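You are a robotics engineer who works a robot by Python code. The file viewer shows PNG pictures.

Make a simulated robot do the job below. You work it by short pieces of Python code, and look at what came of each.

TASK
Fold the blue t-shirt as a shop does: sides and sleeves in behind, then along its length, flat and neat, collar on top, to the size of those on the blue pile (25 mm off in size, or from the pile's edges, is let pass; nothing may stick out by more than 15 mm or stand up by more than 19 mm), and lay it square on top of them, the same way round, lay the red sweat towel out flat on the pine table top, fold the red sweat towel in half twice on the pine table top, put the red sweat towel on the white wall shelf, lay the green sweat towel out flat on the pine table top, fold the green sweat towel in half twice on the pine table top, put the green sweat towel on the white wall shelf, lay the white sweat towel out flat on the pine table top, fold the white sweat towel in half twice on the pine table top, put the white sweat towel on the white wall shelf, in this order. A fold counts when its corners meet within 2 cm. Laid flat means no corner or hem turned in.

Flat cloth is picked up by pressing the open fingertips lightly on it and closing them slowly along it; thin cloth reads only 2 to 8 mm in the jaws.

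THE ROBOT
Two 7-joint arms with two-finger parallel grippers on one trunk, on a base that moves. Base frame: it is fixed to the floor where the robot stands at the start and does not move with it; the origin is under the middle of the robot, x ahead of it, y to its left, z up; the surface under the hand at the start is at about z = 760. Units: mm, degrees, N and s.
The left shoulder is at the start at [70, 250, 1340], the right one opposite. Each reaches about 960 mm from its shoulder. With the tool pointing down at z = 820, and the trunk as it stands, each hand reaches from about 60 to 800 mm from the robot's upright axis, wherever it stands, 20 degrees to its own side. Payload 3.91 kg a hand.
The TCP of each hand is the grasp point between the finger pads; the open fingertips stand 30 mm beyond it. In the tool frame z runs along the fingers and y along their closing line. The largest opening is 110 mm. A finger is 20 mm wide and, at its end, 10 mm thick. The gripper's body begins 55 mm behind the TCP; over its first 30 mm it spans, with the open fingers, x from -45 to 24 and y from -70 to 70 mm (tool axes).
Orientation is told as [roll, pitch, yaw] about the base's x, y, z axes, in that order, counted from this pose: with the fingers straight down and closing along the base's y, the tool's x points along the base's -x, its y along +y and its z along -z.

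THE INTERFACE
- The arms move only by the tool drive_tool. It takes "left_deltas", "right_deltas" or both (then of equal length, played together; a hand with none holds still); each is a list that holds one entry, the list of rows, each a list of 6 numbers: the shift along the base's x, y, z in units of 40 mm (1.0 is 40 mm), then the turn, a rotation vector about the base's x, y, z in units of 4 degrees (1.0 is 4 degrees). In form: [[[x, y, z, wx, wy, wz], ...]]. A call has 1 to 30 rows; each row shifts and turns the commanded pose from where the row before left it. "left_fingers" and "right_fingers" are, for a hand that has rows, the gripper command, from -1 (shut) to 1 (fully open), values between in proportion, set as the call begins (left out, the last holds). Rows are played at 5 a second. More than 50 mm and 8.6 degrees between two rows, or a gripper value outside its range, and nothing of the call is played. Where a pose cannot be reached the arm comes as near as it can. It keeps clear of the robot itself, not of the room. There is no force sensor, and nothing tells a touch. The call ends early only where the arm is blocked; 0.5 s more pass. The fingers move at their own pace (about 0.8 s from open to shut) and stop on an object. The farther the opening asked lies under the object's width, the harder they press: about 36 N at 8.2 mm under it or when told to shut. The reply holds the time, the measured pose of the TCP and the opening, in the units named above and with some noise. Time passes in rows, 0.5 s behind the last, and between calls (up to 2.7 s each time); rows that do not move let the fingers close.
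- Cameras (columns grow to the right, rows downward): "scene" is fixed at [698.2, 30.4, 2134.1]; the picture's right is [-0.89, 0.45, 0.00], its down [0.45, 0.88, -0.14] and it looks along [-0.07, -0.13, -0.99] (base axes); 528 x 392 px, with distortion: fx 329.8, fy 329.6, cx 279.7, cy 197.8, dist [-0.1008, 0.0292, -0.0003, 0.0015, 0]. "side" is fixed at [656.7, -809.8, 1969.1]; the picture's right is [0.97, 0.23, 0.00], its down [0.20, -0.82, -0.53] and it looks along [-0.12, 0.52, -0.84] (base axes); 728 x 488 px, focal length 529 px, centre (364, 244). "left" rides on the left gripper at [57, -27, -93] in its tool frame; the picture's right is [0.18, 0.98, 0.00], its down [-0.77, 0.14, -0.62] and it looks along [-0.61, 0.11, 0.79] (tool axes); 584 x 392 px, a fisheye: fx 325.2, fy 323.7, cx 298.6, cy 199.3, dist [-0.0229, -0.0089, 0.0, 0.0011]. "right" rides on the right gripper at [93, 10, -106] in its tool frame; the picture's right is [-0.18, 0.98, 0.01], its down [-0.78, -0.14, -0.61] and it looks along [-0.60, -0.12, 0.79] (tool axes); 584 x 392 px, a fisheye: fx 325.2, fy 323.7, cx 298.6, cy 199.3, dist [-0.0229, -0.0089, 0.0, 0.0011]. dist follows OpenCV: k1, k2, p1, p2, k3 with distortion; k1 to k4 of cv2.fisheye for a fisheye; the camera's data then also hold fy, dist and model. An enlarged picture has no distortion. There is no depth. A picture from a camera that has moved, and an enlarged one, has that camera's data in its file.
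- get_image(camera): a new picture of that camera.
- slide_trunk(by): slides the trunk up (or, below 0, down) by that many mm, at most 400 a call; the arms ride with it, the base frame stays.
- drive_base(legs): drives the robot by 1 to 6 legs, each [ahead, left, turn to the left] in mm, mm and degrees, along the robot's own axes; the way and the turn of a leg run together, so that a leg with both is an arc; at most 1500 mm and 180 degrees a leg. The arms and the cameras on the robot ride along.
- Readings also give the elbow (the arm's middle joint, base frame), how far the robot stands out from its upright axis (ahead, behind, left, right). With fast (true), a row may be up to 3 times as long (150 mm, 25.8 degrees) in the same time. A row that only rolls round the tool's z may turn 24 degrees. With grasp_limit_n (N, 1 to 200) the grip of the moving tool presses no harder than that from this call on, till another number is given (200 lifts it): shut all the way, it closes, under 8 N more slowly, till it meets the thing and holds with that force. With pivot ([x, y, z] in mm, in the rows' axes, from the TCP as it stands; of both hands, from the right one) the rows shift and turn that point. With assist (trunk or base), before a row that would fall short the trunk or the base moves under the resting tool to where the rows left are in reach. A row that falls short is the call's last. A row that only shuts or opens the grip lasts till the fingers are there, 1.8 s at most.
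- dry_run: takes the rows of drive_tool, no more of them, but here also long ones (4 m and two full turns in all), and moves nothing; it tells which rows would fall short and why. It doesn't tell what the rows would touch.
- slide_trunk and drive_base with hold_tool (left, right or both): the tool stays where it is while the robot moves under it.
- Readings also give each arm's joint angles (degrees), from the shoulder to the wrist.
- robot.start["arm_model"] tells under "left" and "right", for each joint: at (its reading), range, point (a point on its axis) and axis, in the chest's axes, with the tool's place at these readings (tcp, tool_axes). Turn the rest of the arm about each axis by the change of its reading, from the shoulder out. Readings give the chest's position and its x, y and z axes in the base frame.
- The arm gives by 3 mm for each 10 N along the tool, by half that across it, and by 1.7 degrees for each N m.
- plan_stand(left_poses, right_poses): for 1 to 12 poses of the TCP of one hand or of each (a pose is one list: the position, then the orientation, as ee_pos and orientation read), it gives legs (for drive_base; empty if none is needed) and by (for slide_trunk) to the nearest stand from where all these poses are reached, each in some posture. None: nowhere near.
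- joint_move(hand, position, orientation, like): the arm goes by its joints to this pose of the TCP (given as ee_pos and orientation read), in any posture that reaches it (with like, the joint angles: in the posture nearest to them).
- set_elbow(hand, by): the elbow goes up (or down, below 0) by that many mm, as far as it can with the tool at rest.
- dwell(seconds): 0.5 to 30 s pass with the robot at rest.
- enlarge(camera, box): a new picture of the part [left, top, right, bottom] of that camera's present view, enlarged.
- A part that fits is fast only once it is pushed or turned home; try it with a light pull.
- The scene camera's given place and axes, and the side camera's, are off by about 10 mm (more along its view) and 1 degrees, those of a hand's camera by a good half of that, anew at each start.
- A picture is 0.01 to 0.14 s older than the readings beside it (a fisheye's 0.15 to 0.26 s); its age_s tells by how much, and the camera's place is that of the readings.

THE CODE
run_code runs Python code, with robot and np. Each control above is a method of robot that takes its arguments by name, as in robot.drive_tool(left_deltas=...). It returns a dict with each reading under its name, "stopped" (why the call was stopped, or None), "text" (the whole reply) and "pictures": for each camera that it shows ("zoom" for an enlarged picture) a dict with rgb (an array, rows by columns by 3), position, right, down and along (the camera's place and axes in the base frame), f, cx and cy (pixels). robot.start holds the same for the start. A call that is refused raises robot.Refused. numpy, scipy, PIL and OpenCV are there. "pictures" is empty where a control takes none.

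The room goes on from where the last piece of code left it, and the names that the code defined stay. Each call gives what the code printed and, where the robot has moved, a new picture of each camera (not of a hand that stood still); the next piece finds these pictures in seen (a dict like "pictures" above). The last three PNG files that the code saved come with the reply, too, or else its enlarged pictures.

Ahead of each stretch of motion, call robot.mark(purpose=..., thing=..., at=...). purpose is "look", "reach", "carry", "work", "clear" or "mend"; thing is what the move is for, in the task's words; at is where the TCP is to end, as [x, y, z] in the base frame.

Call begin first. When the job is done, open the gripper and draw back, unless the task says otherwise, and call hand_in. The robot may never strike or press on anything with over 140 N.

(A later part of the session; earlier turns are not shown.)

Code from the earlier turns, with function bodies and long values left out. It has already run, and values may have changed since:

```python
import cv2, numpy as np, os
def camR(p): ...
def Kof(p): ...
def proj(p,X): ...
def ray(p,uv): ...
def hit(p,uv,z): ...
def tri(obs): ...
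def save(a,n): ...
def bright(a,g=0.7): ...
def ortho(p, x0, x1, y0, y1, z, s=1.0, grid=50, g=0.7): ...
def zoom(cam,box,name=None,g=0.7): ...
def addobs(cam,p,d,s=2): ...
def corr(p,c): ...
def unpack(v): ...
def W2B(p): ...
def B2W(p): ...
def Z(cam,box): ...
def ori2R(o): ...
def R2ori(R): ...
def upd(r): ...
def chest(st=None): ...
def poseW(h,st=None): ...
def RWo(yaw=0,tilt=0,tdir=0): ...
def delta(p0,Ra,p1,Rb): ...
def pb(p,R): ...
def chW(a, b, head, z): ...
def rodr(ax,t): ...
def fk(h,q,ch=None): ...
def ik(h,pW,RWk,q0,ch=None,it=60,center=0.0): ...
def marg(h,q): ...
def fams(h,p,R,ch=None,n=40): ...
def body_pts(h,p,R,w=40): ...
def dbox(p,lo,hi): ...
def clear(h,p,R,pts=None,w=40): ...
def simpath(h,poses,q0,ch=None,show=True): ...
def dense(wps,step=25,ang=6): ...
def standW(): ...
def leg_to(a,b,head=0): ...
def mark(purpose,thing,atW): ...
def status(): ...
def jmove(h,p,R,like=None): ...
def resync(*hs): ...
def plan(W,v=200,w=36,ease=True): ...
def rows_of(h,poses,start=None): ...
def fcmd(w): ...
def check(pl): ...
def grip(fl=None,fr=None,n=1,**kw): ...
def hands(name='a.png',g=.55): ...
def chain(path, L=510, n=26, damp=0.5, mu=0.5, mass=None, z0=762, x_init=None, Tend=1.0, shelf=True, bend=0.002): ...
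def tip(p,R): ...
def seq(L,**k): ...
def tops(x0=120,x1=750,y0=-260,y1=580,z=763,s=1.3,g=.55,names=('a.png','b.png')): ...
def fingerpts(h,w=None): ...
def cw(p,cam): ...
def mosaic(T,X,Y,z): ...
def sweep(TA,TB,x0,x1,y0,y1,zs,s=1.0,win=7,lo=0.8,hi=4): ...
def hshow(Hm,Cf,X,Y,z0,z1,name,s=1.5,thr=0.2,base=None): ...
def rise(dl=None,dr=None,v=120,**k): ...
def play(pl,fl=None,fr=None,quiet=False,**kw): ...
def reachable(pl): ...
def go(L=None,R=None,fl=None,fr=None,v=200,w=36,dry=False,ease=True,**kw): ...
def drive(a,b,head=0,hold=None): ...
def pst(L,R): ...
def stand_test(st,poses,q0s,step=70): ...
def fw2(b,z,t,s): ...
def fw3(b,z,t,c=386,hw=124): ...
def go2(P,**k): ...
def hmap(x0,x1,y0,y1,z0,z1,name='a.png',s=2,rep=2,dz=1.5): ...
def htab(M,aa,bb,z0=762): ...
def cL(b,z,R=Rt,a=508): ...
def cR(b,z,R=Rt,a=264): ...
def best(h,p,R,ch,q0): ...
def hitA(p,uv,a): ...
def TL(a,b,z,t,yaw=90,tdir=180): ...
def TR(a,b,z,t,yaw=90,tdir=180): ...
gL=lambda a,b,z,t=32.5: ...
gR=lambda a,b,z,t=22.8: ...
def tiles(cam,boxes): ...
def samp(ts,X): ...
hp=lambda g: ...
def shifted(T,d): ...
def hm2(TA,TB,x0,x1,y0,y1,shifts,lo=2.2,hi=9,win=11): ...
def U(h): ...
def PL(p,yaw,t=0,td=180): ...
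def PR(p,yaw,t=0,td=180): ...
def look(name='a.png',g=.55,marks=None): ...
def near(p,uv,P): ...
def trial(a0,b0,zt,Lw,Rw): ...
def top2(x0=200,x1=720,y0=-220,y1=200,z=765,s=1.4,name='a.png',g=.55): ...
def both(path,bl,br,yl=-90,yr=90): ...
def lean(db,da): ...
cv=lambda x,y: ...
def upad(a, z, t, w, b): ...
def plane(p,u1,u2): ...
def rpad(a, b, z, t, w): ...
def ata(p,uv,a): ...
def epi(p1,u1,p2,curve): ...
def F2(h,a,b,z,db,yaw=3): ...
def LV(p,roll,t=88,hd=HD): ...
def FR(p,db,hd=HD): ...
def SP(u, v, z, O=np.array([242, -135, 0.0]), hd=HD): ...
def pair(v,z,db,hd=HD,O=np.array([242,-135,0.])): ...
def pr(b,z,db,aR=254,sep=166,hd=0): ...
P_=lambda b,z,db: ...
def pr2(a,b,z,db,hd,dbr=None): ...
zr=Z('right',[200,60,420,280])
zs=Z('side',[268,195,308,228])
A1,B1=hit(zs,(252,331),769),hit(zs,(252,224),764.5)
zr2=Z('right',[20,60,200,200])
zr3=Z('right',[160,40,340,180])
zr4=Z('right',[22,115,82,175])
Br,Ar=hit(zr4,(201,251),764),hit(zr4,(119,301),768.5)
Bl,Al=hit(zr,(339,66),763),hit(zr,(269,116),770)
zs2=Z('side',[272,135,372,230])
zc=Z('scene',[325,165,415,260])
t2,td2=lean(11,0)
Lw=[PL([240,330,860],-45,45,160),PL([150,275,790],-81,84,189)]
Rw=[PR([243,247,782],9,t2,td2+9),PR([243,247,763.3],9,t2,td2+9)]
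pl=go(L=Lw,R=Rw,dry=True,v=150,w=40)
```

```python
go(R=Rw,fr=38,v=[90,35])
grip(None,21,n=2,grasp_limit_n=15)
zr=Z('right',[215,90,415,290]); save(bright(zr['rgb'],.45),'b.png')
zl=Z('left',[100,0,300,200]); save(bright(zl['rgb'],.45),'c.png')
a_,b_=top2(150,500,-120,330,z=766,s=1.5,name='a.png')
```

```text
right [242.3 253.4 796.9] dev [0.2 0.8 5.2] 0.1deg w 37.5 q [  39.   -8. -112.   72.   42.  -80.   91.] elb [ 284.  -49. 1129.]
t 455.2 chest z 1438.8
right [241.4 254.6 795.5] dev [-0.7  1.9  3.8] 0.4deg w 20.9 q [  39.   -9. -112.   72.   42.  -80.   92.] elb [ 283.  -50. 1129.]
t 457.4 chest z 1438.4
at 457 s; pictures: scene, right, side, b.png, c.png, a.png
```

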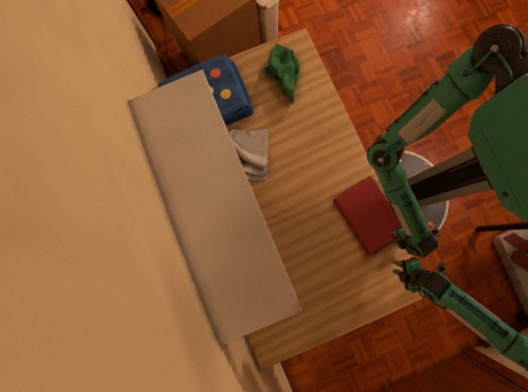

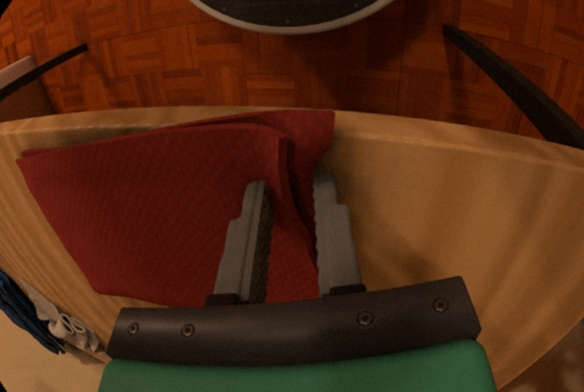

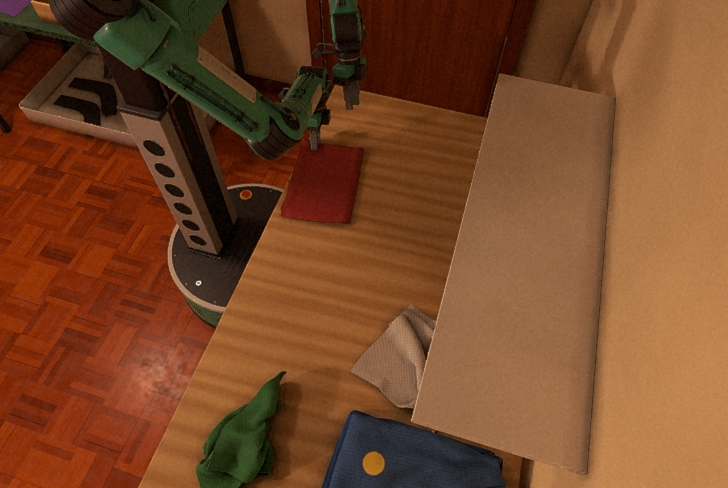

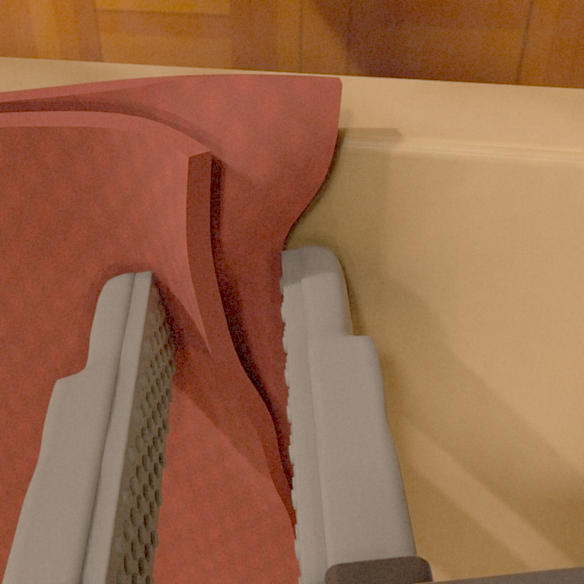

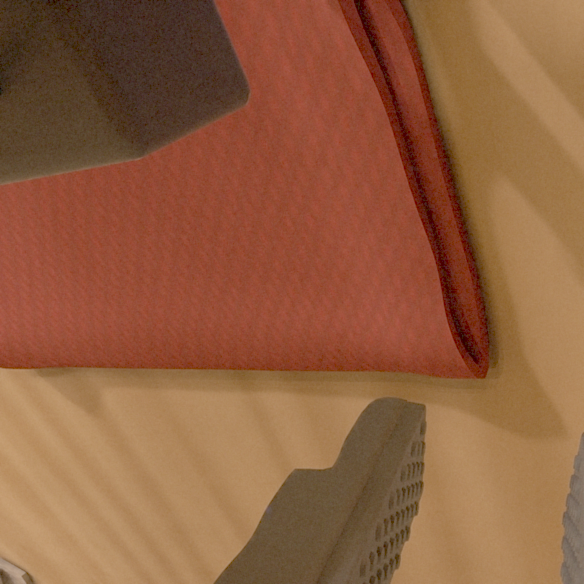

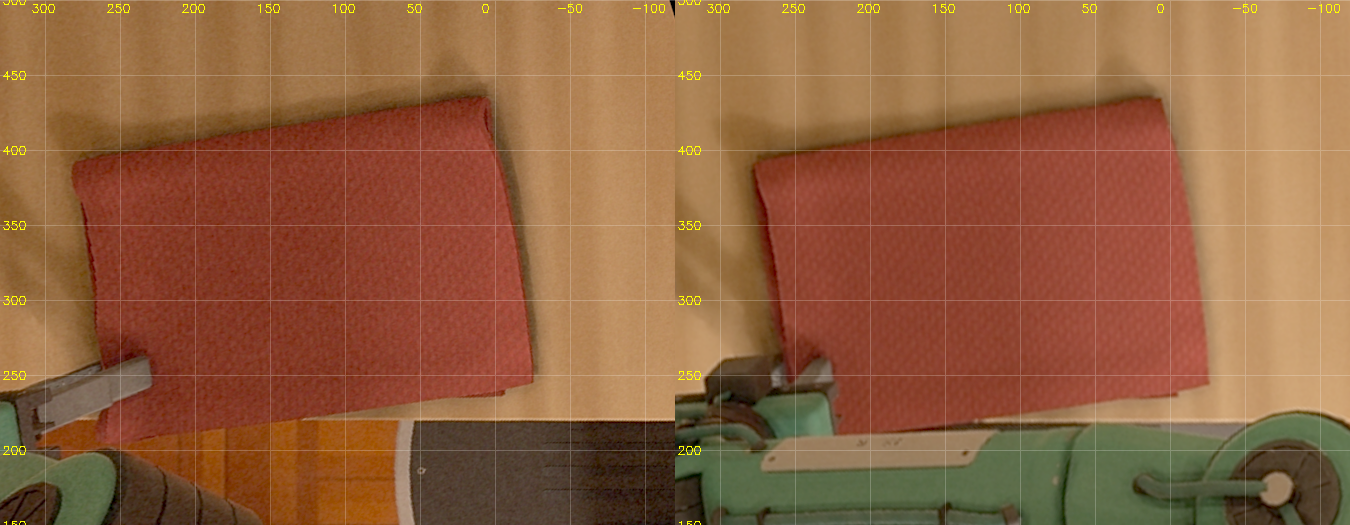

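```python
t2,td2=lean(-12,0)
go(R=[PR([243,247.5,770],9,t2,td2+9)],w=30)
zr=Z('right',[235,90,415,270]); save(bright(zr['rgb'],.45),'a.png')
```

```text
right [243.9 242.4 800.3] dev [-0.   1.1  2. ] 0.3deg w 20.3 q [  40.    4. -109.   85.   38.  -59.   90.] elb [ 292. -138. 1125.]
t 458.7 chest z 1438.0
at 459 s; pictures: scene, right, side, a.png
```

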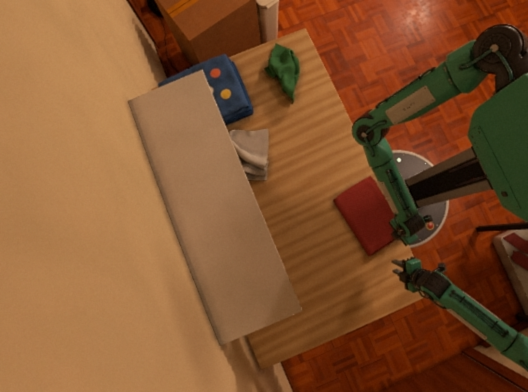

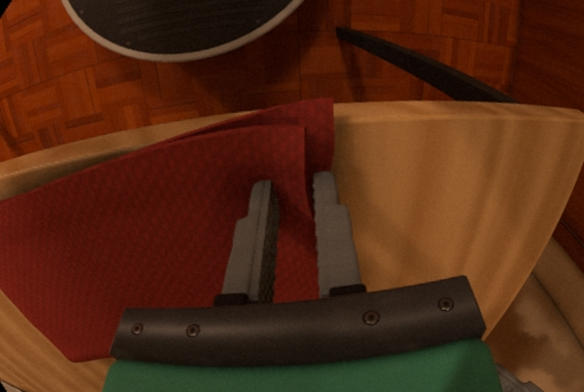

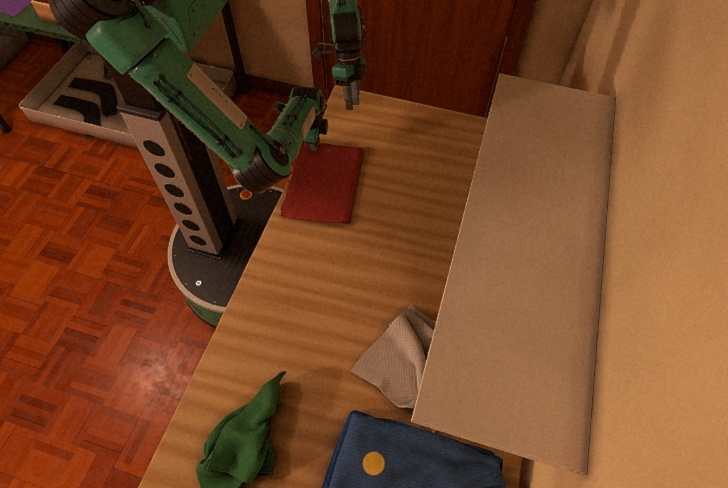

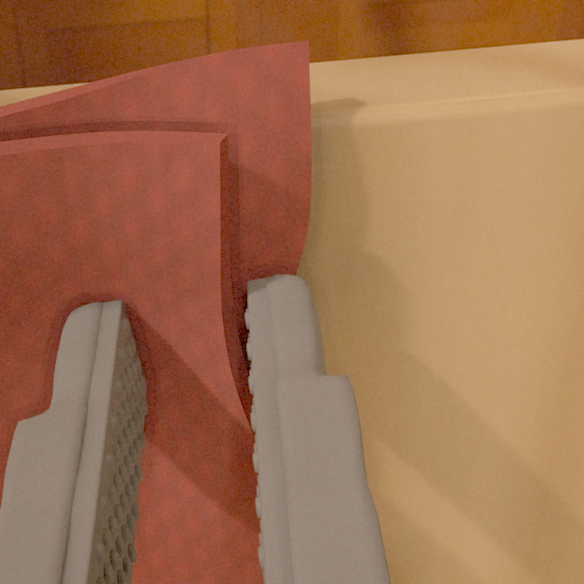

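```python
grip(None,0,n=3,grasp_limit_n=20)
zr=Z('right',[235,90,415,270]); 
go(R=[PR([243,248,788],9,t2*0.5,td2+9)],v=40)
zr2=Z('right',[215,70,415,270]); save(np.hstack([bright(zr['rgb'],.45),bright(zr2['rgb'],.45)]),'a.png')
```

```text
right [244.5 241.7 800.6] dev [0.5 0.4 2.3] 0.3deg w 2.9 q [  39.    4. -109.   85.   38.  -58.   90.] elb [ 291. -140. 1125.]
t 460.2 chest z 1438.0
right [243.4 244.8 816.9] dev [-0.1 -0.1  0.1] 0.2deg w 2.9 q [  40.    2. -109.   86.   39.  -67.   92.] elb [ 297. -123. 1130.]
t 461.6 chest z 1437.9
at 462 s; pictures: scene, right, side, a.png
```

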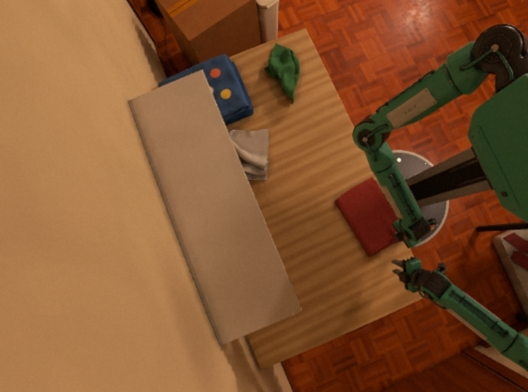

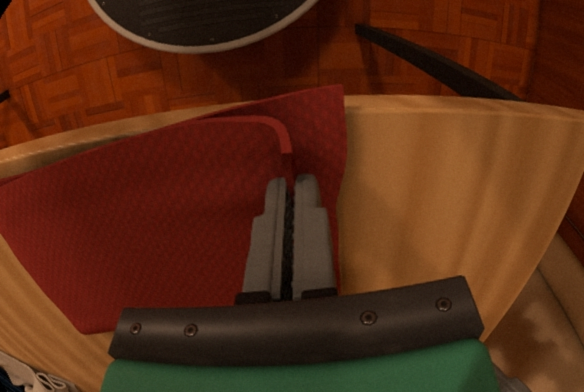

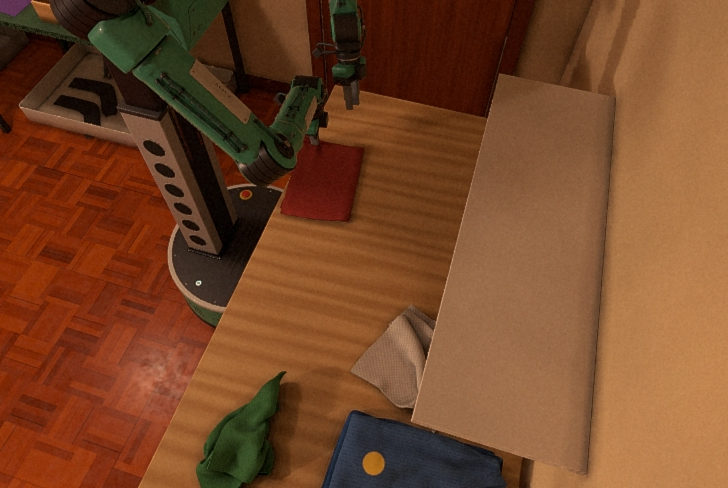

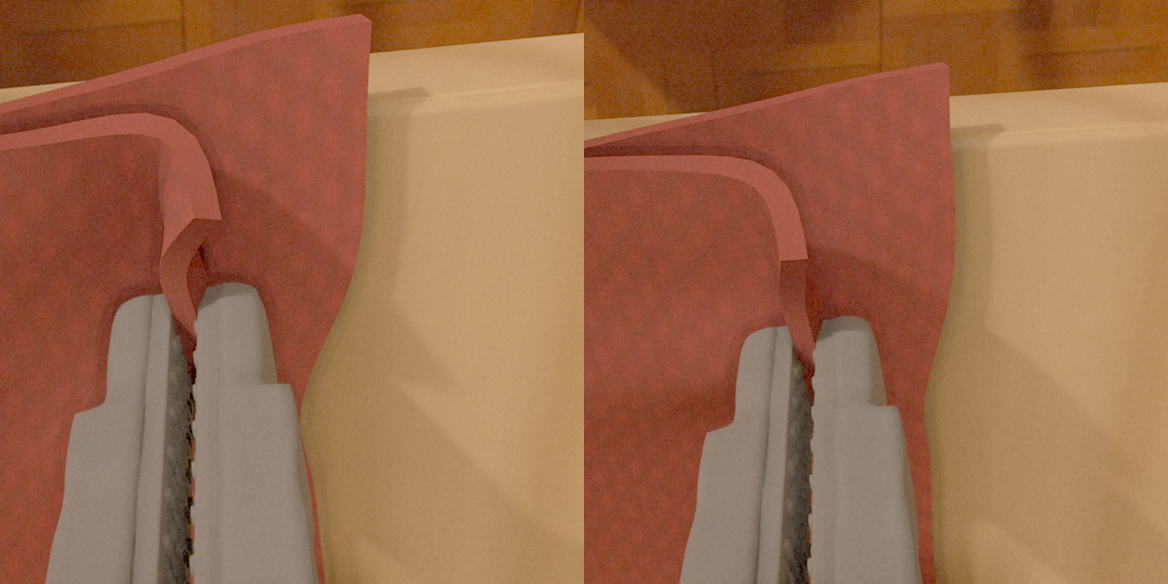

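```python
go(R=[PR([240,256,835],9,0),PR([236,262,862],9,5,99)],v=70)
go(R=[PR([233,262,800],9,12,99)],v=80)
a_,b_=top2(150,500,-120,330,z=766,s=1.5,name='a.png')
zr=Z('right',[215,70,415,270]); save(bright(zr['rgb'],.45),'b.png')
zs=Z('side',[268,190,308,225]); save(bright(zs['rgb'],.5),'c.png')
```

```text
right [235.4 265.3 890.9] dev [-0.2  0.7  0. ] 0.1deg w 2.9 q [  46.   -5. -108.   90.   46.  -86.   98.] elb [ 320.  -72. 1155.]
t 463.5 chest z 1436.8
right [233.  268.9 828.4] dev [1.  0.8 0.1] 0.2deg w 2.9 q [  41.  -11. -112.   76.   45.  -85.   94.] elb [ 293.  -36. 1139.]
t 465.1 chest z 1436.9
at 465 s; pictures: scene, right, side, a.png, b.png, c.png
```

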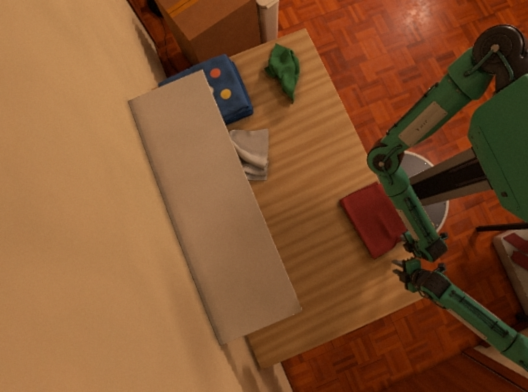

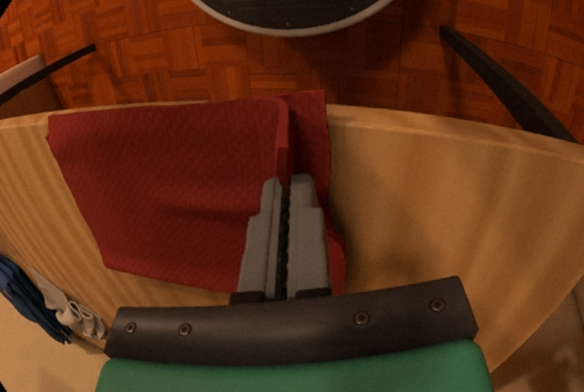

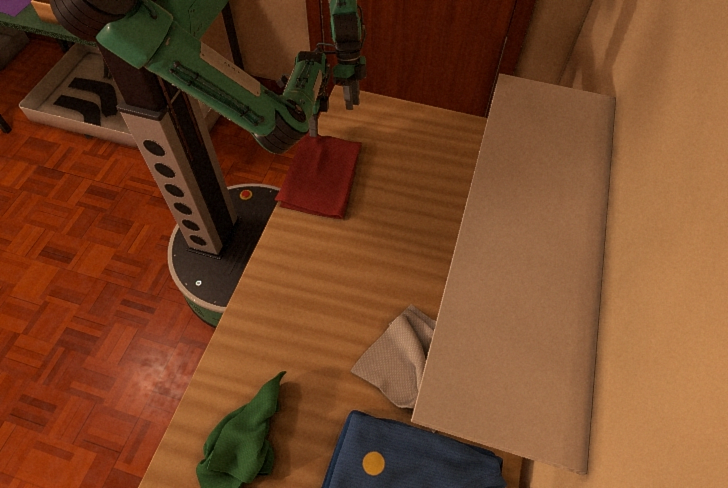

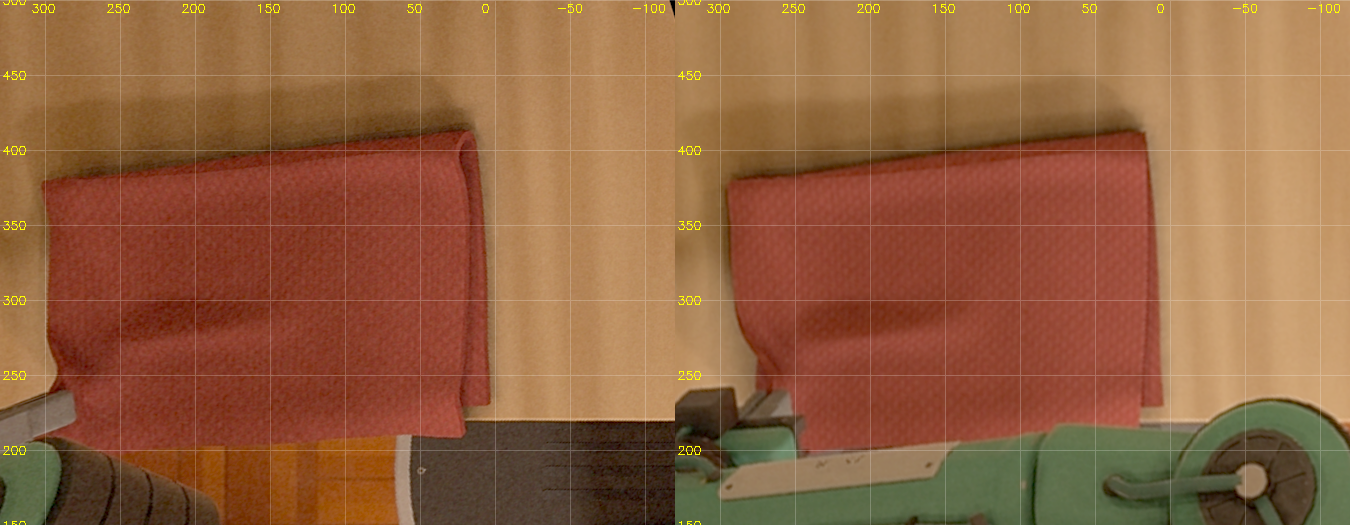

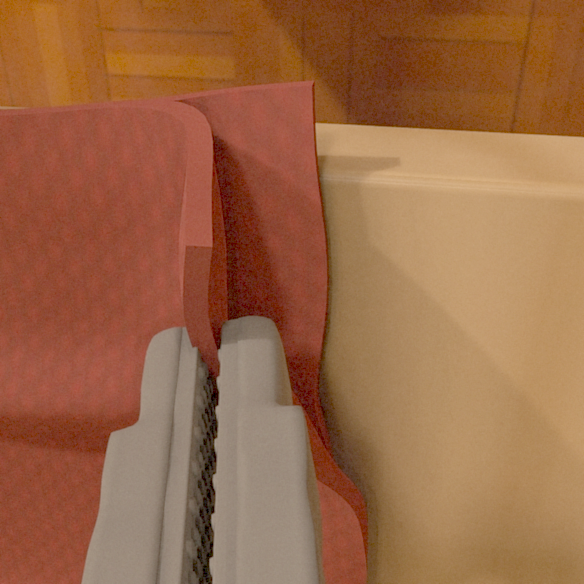

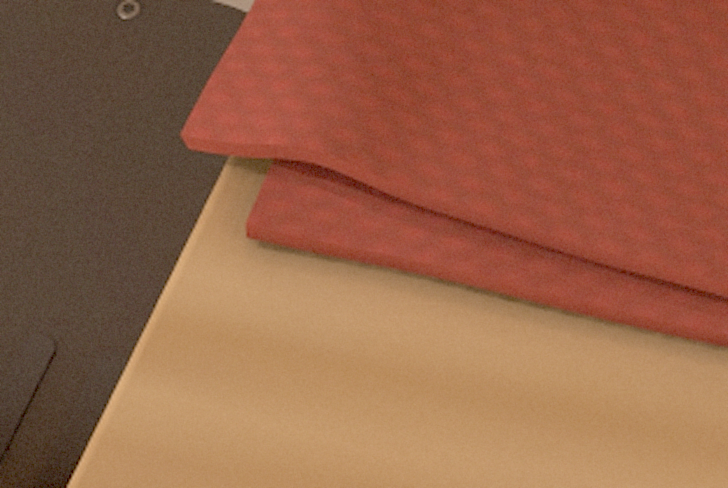

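```python
Bc=hit(zr,(313,87),763); print(Bc,hit(zr,(326,270),764))
p,R_=poseW('right'); o=R_.T@(np.array(zr['position'])-p); d=R_.T@ray(zr,(199,247))[0]
print([o+d*(30-bite-o[2])/d[2] for bite in (5,10,15,20)])
d=R_.T@ray(zr,(215,365))[0]; print([o+d*(x-o[0])/d[0] for x in (7,10)])
```

```text
[194.4 272.8 763. ] [235.4 276.8 764. ]
[array([26.5, -0.1, 25. ]), array([29.2,  0.7, 20. ]), array([31.8,  1.5, 15. ]), array([34.5,  2.4, 10. ])]
[array([ 7. , -1.1, 16.8]), array([10. , -0.3, 12.6])]
at 465 s; pictures: none, as the robot has not moved
```

```python
go(R=[PR([227,264,777],7,15,97)],v=45)
grip(None,26,n=2)
go(R=[PR([229,268,792],7,13,97),PR([240,270,812],7,10,97)],v=70)
zr=Z('right',[215,40,415,240]); save(bright(zr['rgb'],.45),'b.png')
a_,b_=top2(150,500,-120,330,z=766,s=1.5,name='a.png')
```

```text
right [226.2 271.1 806.7] dev [ 0.2 -0.6  1.7] 0.5deg w 2.9 q [  39.  -13. -113.   70.   44.  -85.   95.] elb [ 277.  -21. 1131.]
t 466.2 chest z 1436.9
right [226.9 271.7 806.5] dev [0.8 0.  1.5] 0.3deg w 25.9 q [  39.  -13. -113.   70.   44.  -85.   94.] elb [ 277.  -20. 1131.]
t 467.0 chest z 1436.9
right [240.  275.4 842.5] dev [0.6 0.2 2. ] 0.4deg w 25.9 q [  42.  -10. -110.   78.   45.  -84.   96.] elb [ 299.  -40. 1144.]
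t 468.2 chest z 1437.6
at 468 s; pictures: scene, right, side, b.png, a.png
```

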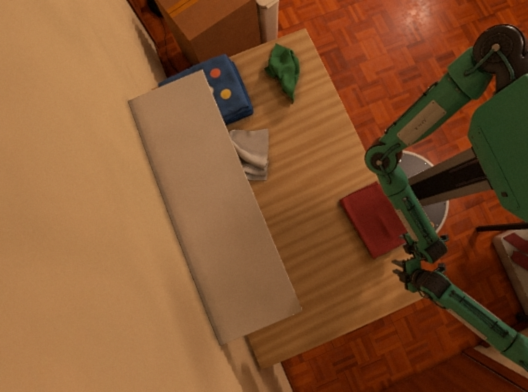

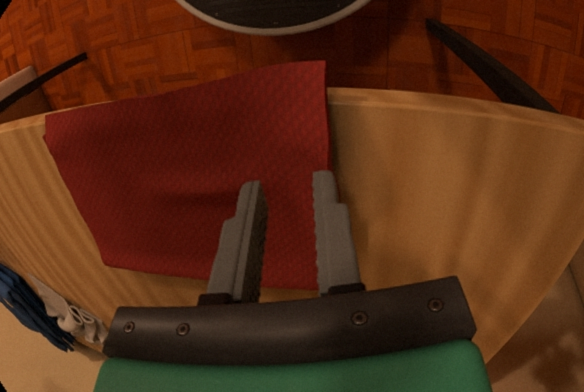

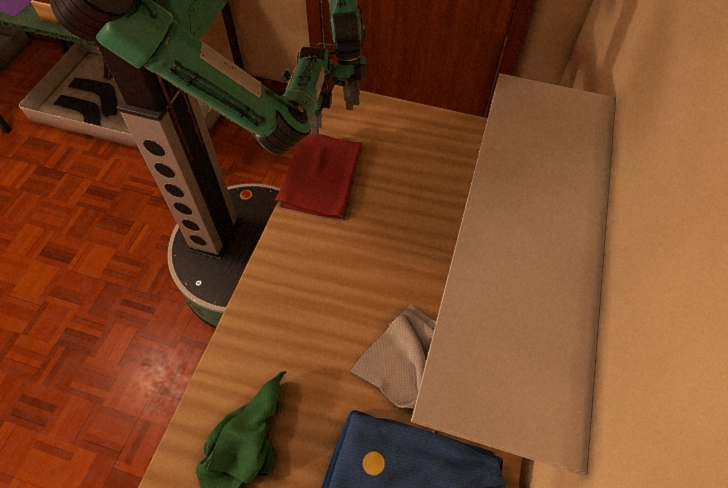

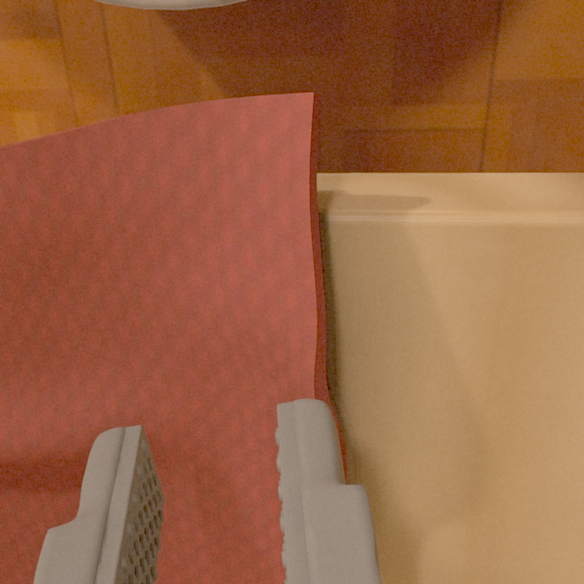

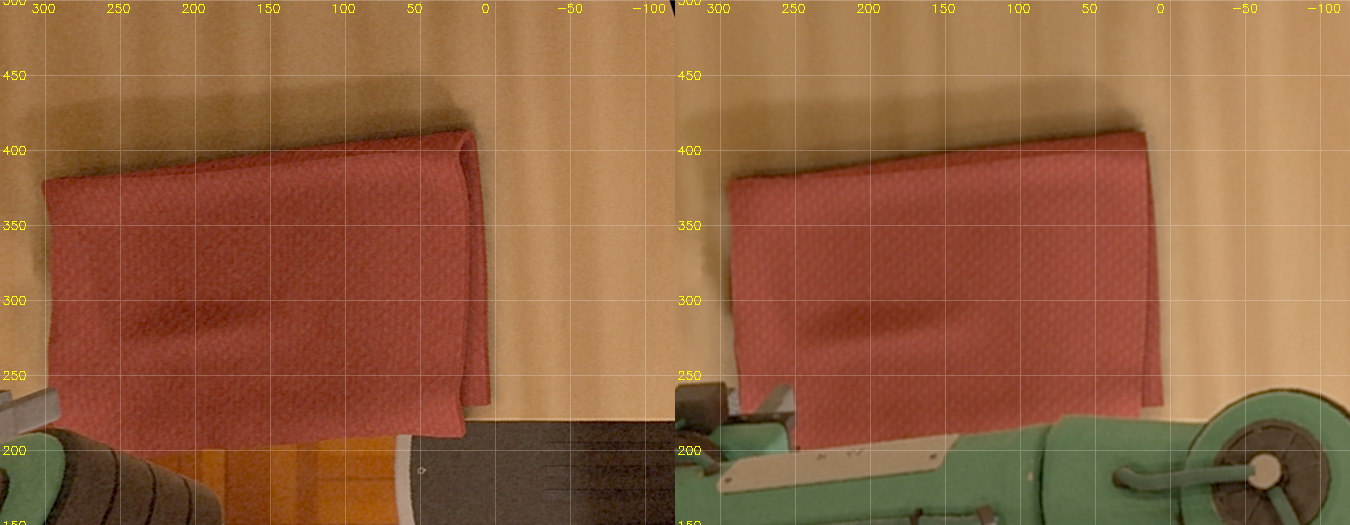

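```python
HD=5
mark('reach','red sweat towel',[186,254,772])
t1,td1=lean(6,4)
Lw=[PL([300,400,880],-25,28,135),PL([170,380,840],-60,62,175),PL([165,256,768],-90+HD,88,180+HD)]
Rw=[PR([270,255,835],6,6,90),PR([345,275,830],4,t1,td1),PR([362,286,812],3,t1,td1)]
pl=go(L=Lw,R=Rw,dry=True,v=170,w=42)
```

```text
left err 0 margin 20 clear shelf/wall/table [394.3 613.9 105.2] q end [ -19.1   16.3  -68.2   62.6 -108.8  -86.5   47.8] elbow [ -80.5  469.5 1066.5]
right err 0 margin 13 clear shelf/wall/table [296.  559.7  96. ] q end [ 42.  -10.  -93.9  61.2  47.8 -80.2  76.2] elbow [ 301.8  -33.9 1147.7]
rows 16 dry: every row is in reach
at 468 s; pictures: scene, side
```

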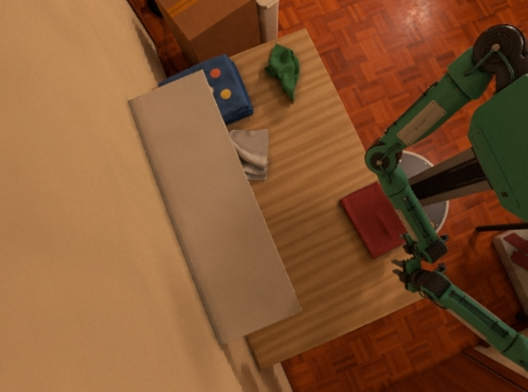

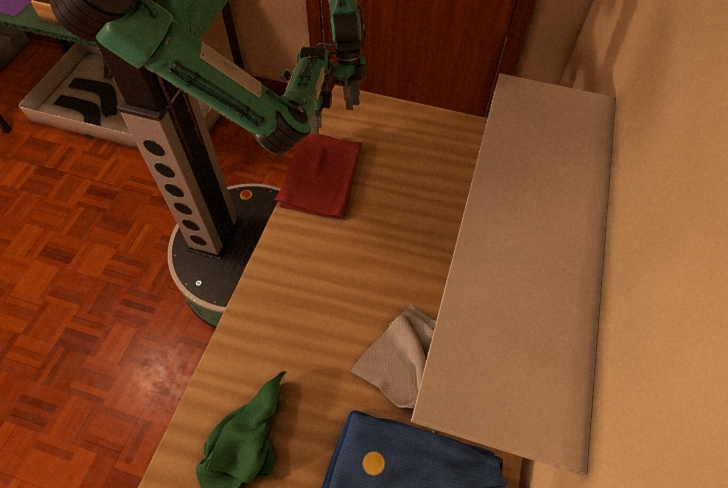

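```python
play(pl,fl=38,fr=38)
zl=Z('left',[150,0,370,220]); zr=Z('right',[190,50,420,280]); save(np.hstack([bright(zl['rgb'],.45),bright(zr['rgb'],.45)]),'b.png')
zs=Z('side',[272,115,372,225]); save(bright(zs['rgb'],.55),'c.png')
```

```text
left [134.3 254.2 773.1] dev [-0.8  0.8  0.4] 0.2deg w 37.6 q [  -5.   18.  -97.   63.  -85. -102.   46.] elb [   6.  478. 1054.]
right [364.5 290.  842.6] dev [0.4 0.8 1.8] 0.4deg w 37.9 q [  46.  -11. -101.   61.   54.  -77.   79.] elb [ 321.  -33. 1167.]
t 472.6 chest z 1437.9
at 473 s; pictures: scene, right, left, side, b.png, c.png
```

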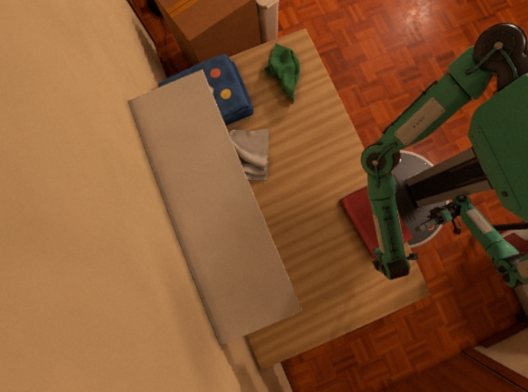

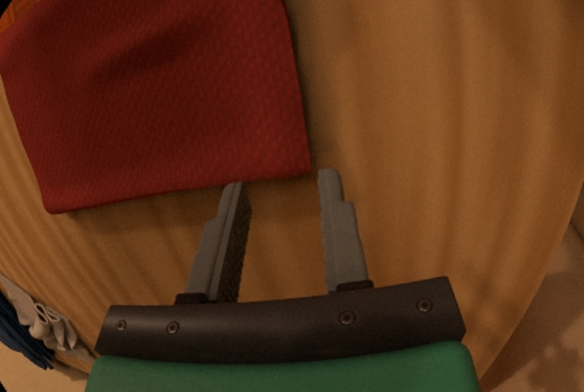

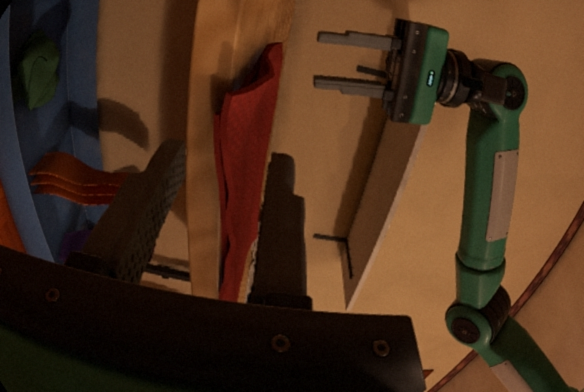

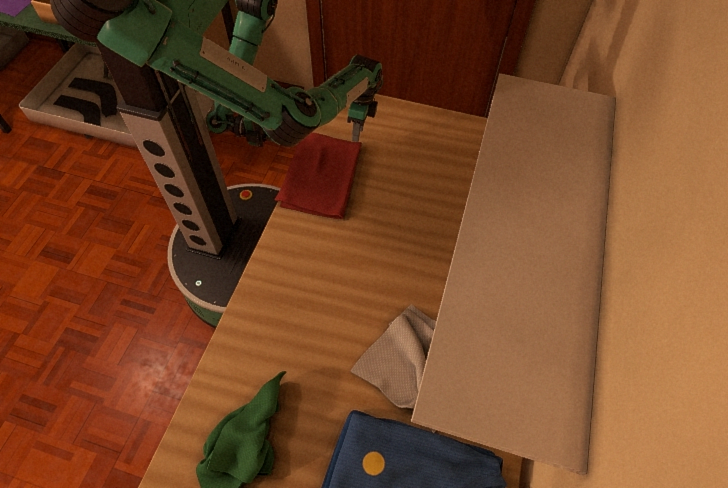

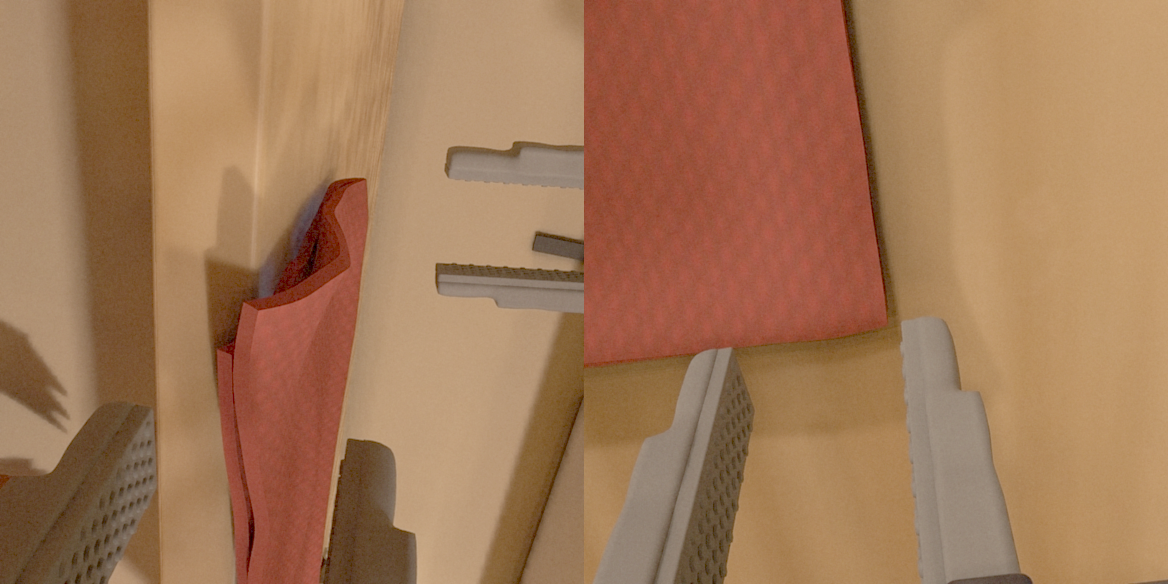

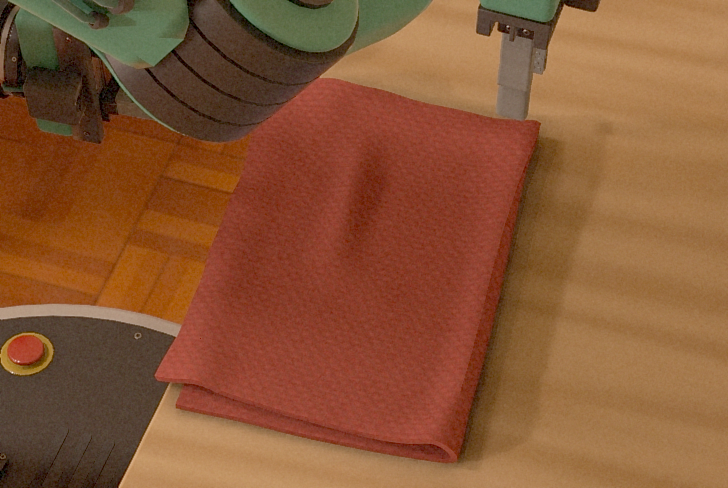

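```python
zc=Z('scene',[392,218,428,254]); save(bright(zc['rgb'],.55),'c.png')
print(zl['position']); 
for n,uv in(('A',(258,310)),('B',(232,352))): print(n,[ata(zl,uv,a) for a in (185,190,195,200)])
print('crease end',hit(zr,(303,325),780),hit(zr,(303,325),770), tri([(zr,(303,325)),(zs,(540,123)),(zl,(362,180))]))
```

```text
[ 40.  325.8 791.6]
A [array([185. , 283.5, 766.6]), array([190. , 282. , 765.7]), array([195. , 280.6, 764.9]), array([200. , 279.1, 764. ])]
B [array([185. , 273.5, 761.6]), array([190. , 271.7, 760.6]), array([195. , 269.9, 759.5]), array([200. , 268.1, 758.5])]
crease end [372.1 296.4 780. ] [377.7 294.9 770. ] (array([379.3, 294.1, 773.4]), [array([-3.4, 10.7]), array([-4. , -0.4]), array([-3.4, -5.2])])
at 473 s; pictures: c.png
```

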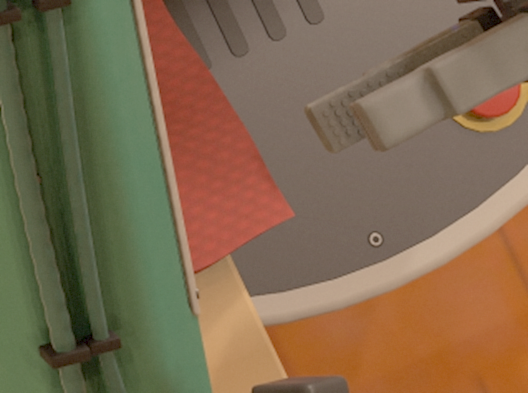

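```python
print(hit(zc,(294,214),765))
mark('reach','red sweat towel',[186,248,770])
def LV(p,roll,t=88,hd=HD): return PL(p,-90+hd-roll,t,180+hd)
go(L=[LV([185,249,765],0),LV([216,251,765],0)],R=[PR([358,289,795],3,t1,td1),PR([357,289,780],3,t1,td1)],v=55)
go(L=[LV([216,251,765.5],0)]*2,R=[PR([357,289,772],3,t1,td1),PR([357,289,765.5],3,t1,td1)],fl=0,v=30,grasp_limit_n=30)
grip(None,0,n=4,grasp_limit_n=30)
zl=Z('left',[150,0,370,220]); zr=Z('right',[190,50,420,280]); save(np.hstack([bright(zl['rgb'],.45),bright(zr['rgb'],.45)]),'b.png')
```

```text
[189.1 281.9 765. ]
left [184.7 249.1 769.8] dev [-1.5  0.7  0.1] 0.1deg w 37.6 q [ -1.  18. -95.  63. -84. -98.  46.] elb [  29.  477. 1052.]
right [359.5 292.5 809.9] dev [0.4 0.4 1.1] 0.1deg w 37.9 q [  44.  -13. -102.   55.   53.  -74.   77.] elb [ 304.  -18. 1156.]
t 474.2 chest z 1437.8
left [185.5 249.4 770.6] dev [-0.7  1.   0.4] 0.2deg w 6.6 q [ -1.  18. -95.  64. -84. -98.  46.] elb [  29.  479. 1052.]
right [360.  292.9 795.8] dev [0.9 0.7 1.5] 0.1deg w 37.9 q [  43.  -14. -103.   51.   54.  -71.   76.] elb [ 299.  -11. 1155.]
t 475.5 chest z 1437.7
right [359.  292.7 799.4] dev [-0.1  0.6  5.1] 0.3deg w 4.8 q [  43.  -14. -103.   52.   54.  -72.   76.] elb [ 300.  -12. 1155.]
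t 477.4 chest z 1437.6
at 477 s; pictures: scene, right, left, side, b.png
```

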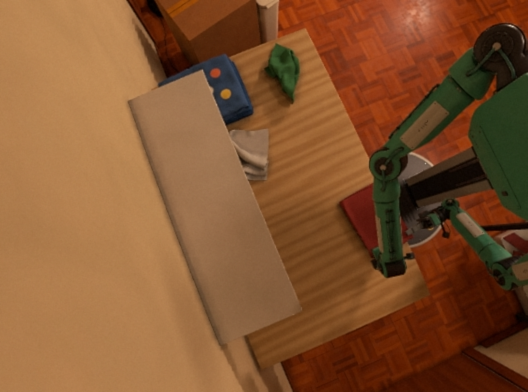

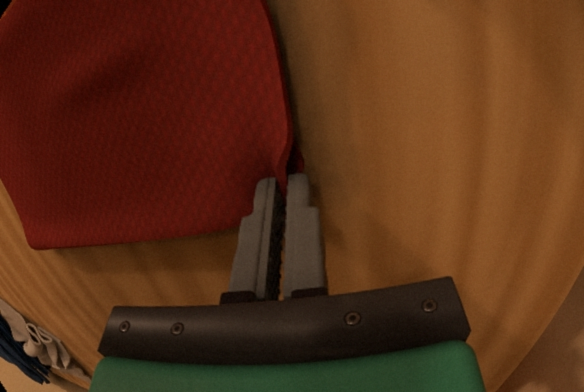

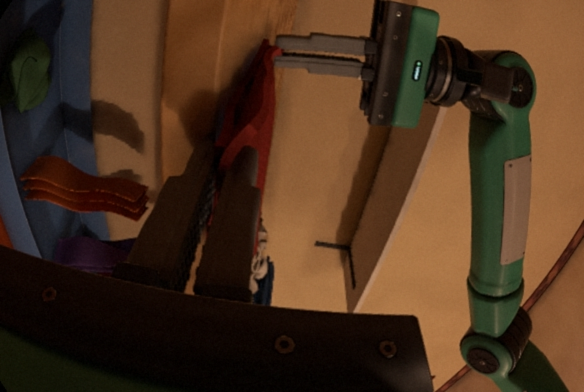

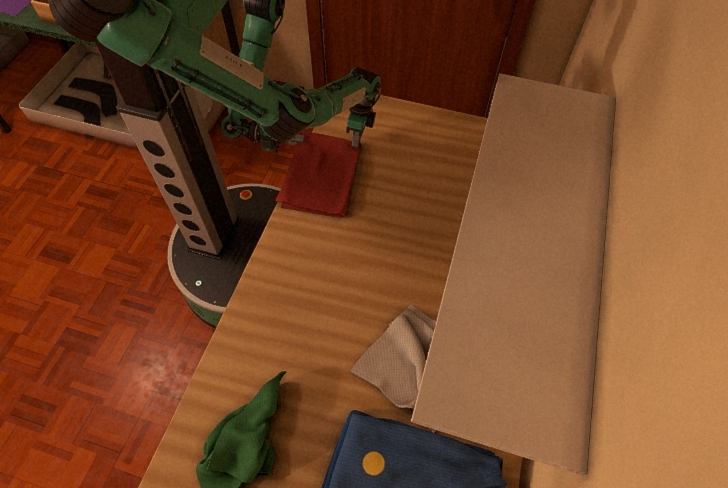

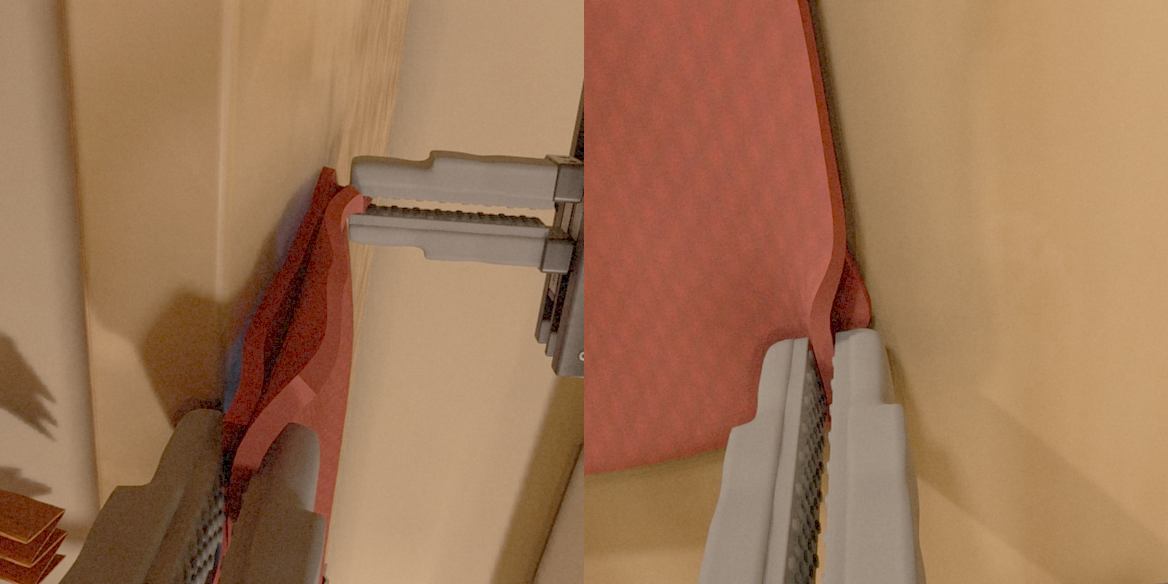

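```python
def SW(a,b,z,roll,db,t=88,hd=0,sep=147,off=21):
    # left level clamp at (a,b,z); right far pinch 'off' further along the cloth's edge direction
    r=np.radians(roll); e=U(hd+90)*np.cos(r)+np.array([0,0,np.sin(r)])
    tt,td=lean(db,4)
    return LV([a,b,z],roll,t,hd),PR(np.array([a,b,z])+sep*U(hd)+off*e,hd,tt,td+hd)
up=[SW(224,262,830,42,5,86,4,143),SW(240,278,930,74,2,82,2,145),SW(256,290,1040,90,0,80,0)]
mark('work','red sweat towel',[226,290,1049])
pl=go(L=[x[0] for x in up],R=[x[1] for x in up],dry=True,v=130,w=42)
dn=[SW(256,262,1022,90,0,80),SW(256,220,1010,93,-2,80),SW(256,170,994,98,-5,80),SW(256,118,964,105,-8,80),SW(256,80,920,112,-10,80),SW(256,35,850,130,-14,82),SW(256,-15,795,160,-22,84)]
pl2=go(L=[x[0] for x in up+dn],R=[x[1] for x in up+dn],dry=True,v=230,w=42)
```

```text
left err 0 margin 14 clear shelf/wall/table [466.1 734.3  53.4] q end [-21.6  43.8 -65.6 129.5 -86.  -72.  -84.7] elbow [ -65.5  638.  1153.4]
right err 0 margin 10 clear shelf/wall/table [269.3 500.4  54.9] q end [ 75.3  -4.  -98.5  87.6  79.7 -81.8  93.3] elbow [ 423.6  -76.2 1335.7]
rows 15 dry: every row is in reach
left err 0 margin 11 clear shelf/wall/table [466.1 732.2  18.5] q end [  -6.2  -11.8  -76.1   43.9 -100.2  -80.3 -125.1] elbow [   2.4  273.2 1051.9]
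right err 0 margin 10 clear shelf/wall/table [248.8 501.1  53.7] q end [ 35.2  41.5 -81.5  89.4  68.2 -48.4  43.6] elbow [ 223.6 -375.1 1186.2]
rows 28 dry: left hand would fall short: row 27, 28 (row 27: the arm would meet the robot's body; short by 7.0 mm and 4.0 degrees; the last pose is in reach with the trunk moved by -50.0 mm; with assist the robot looks for a place from which the rows are in reach)
at 477 s; pictures: scene, side
```

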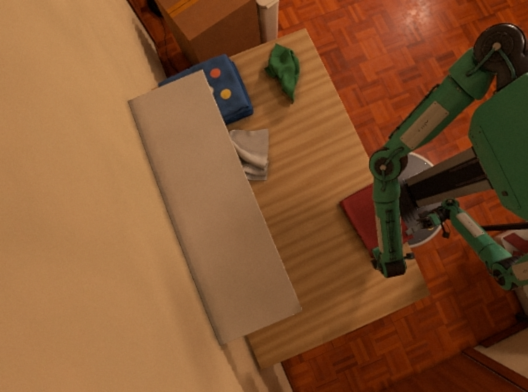

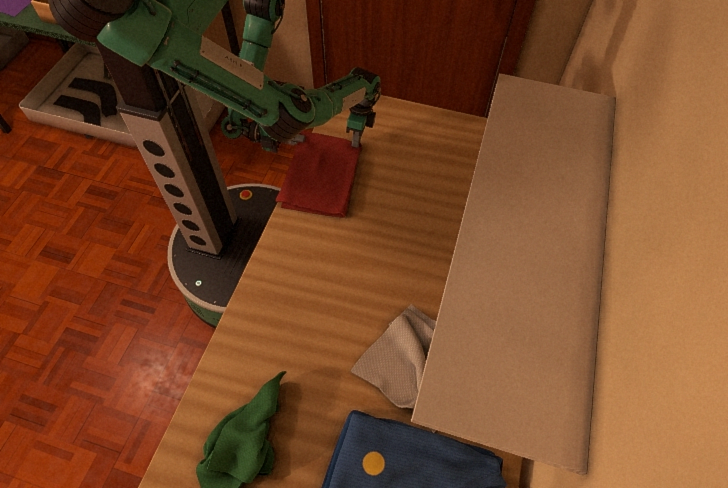

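```python
up=[SW(224,262,830,42,5,88,4,143),SW(240,278,930,74,2,88,2,145),SW(256,290,1040,90,0,88,0)]
go(L=[x[0] for x in up],R=[x[1] for x in up],v=130,w=42)
r=upd(robot.dwell(seconds=0.6))
zs=Z('side',[270,20,400,180]); save(bright(zs['rgb'],.55),'c.png')
Rp=cw(robot.get_image(camera='right')['pictures']['right'],'right'); Lp=cw(robot.get_image(camera='left')['pictures']['left'],'left')
save(np.hstack([bright(Lp['rgb'],.5),bright(Rp['rgb'],.5)]),'b.png')
```

```text
left [ 226.   291.5 1044.6] dev [-0.   1.5 -0.1] 0.3deg w 4.9 q [   8.   46. -101.  125.  -86.  -96.  -78.] elb [  78.  646. 1148.]
right [ 406.2  290.7 1091.4] dev [1.1 0.7 1.5] 0.3deg w 3.3 q [ 63.  -4. -85.  88.  67. -95.  90.] elb [ 397.  -81. 1259.]
t 480.9 chest z 1437.4
at 482 s; pictures: scene, right, left, side, c.png, b.png
```

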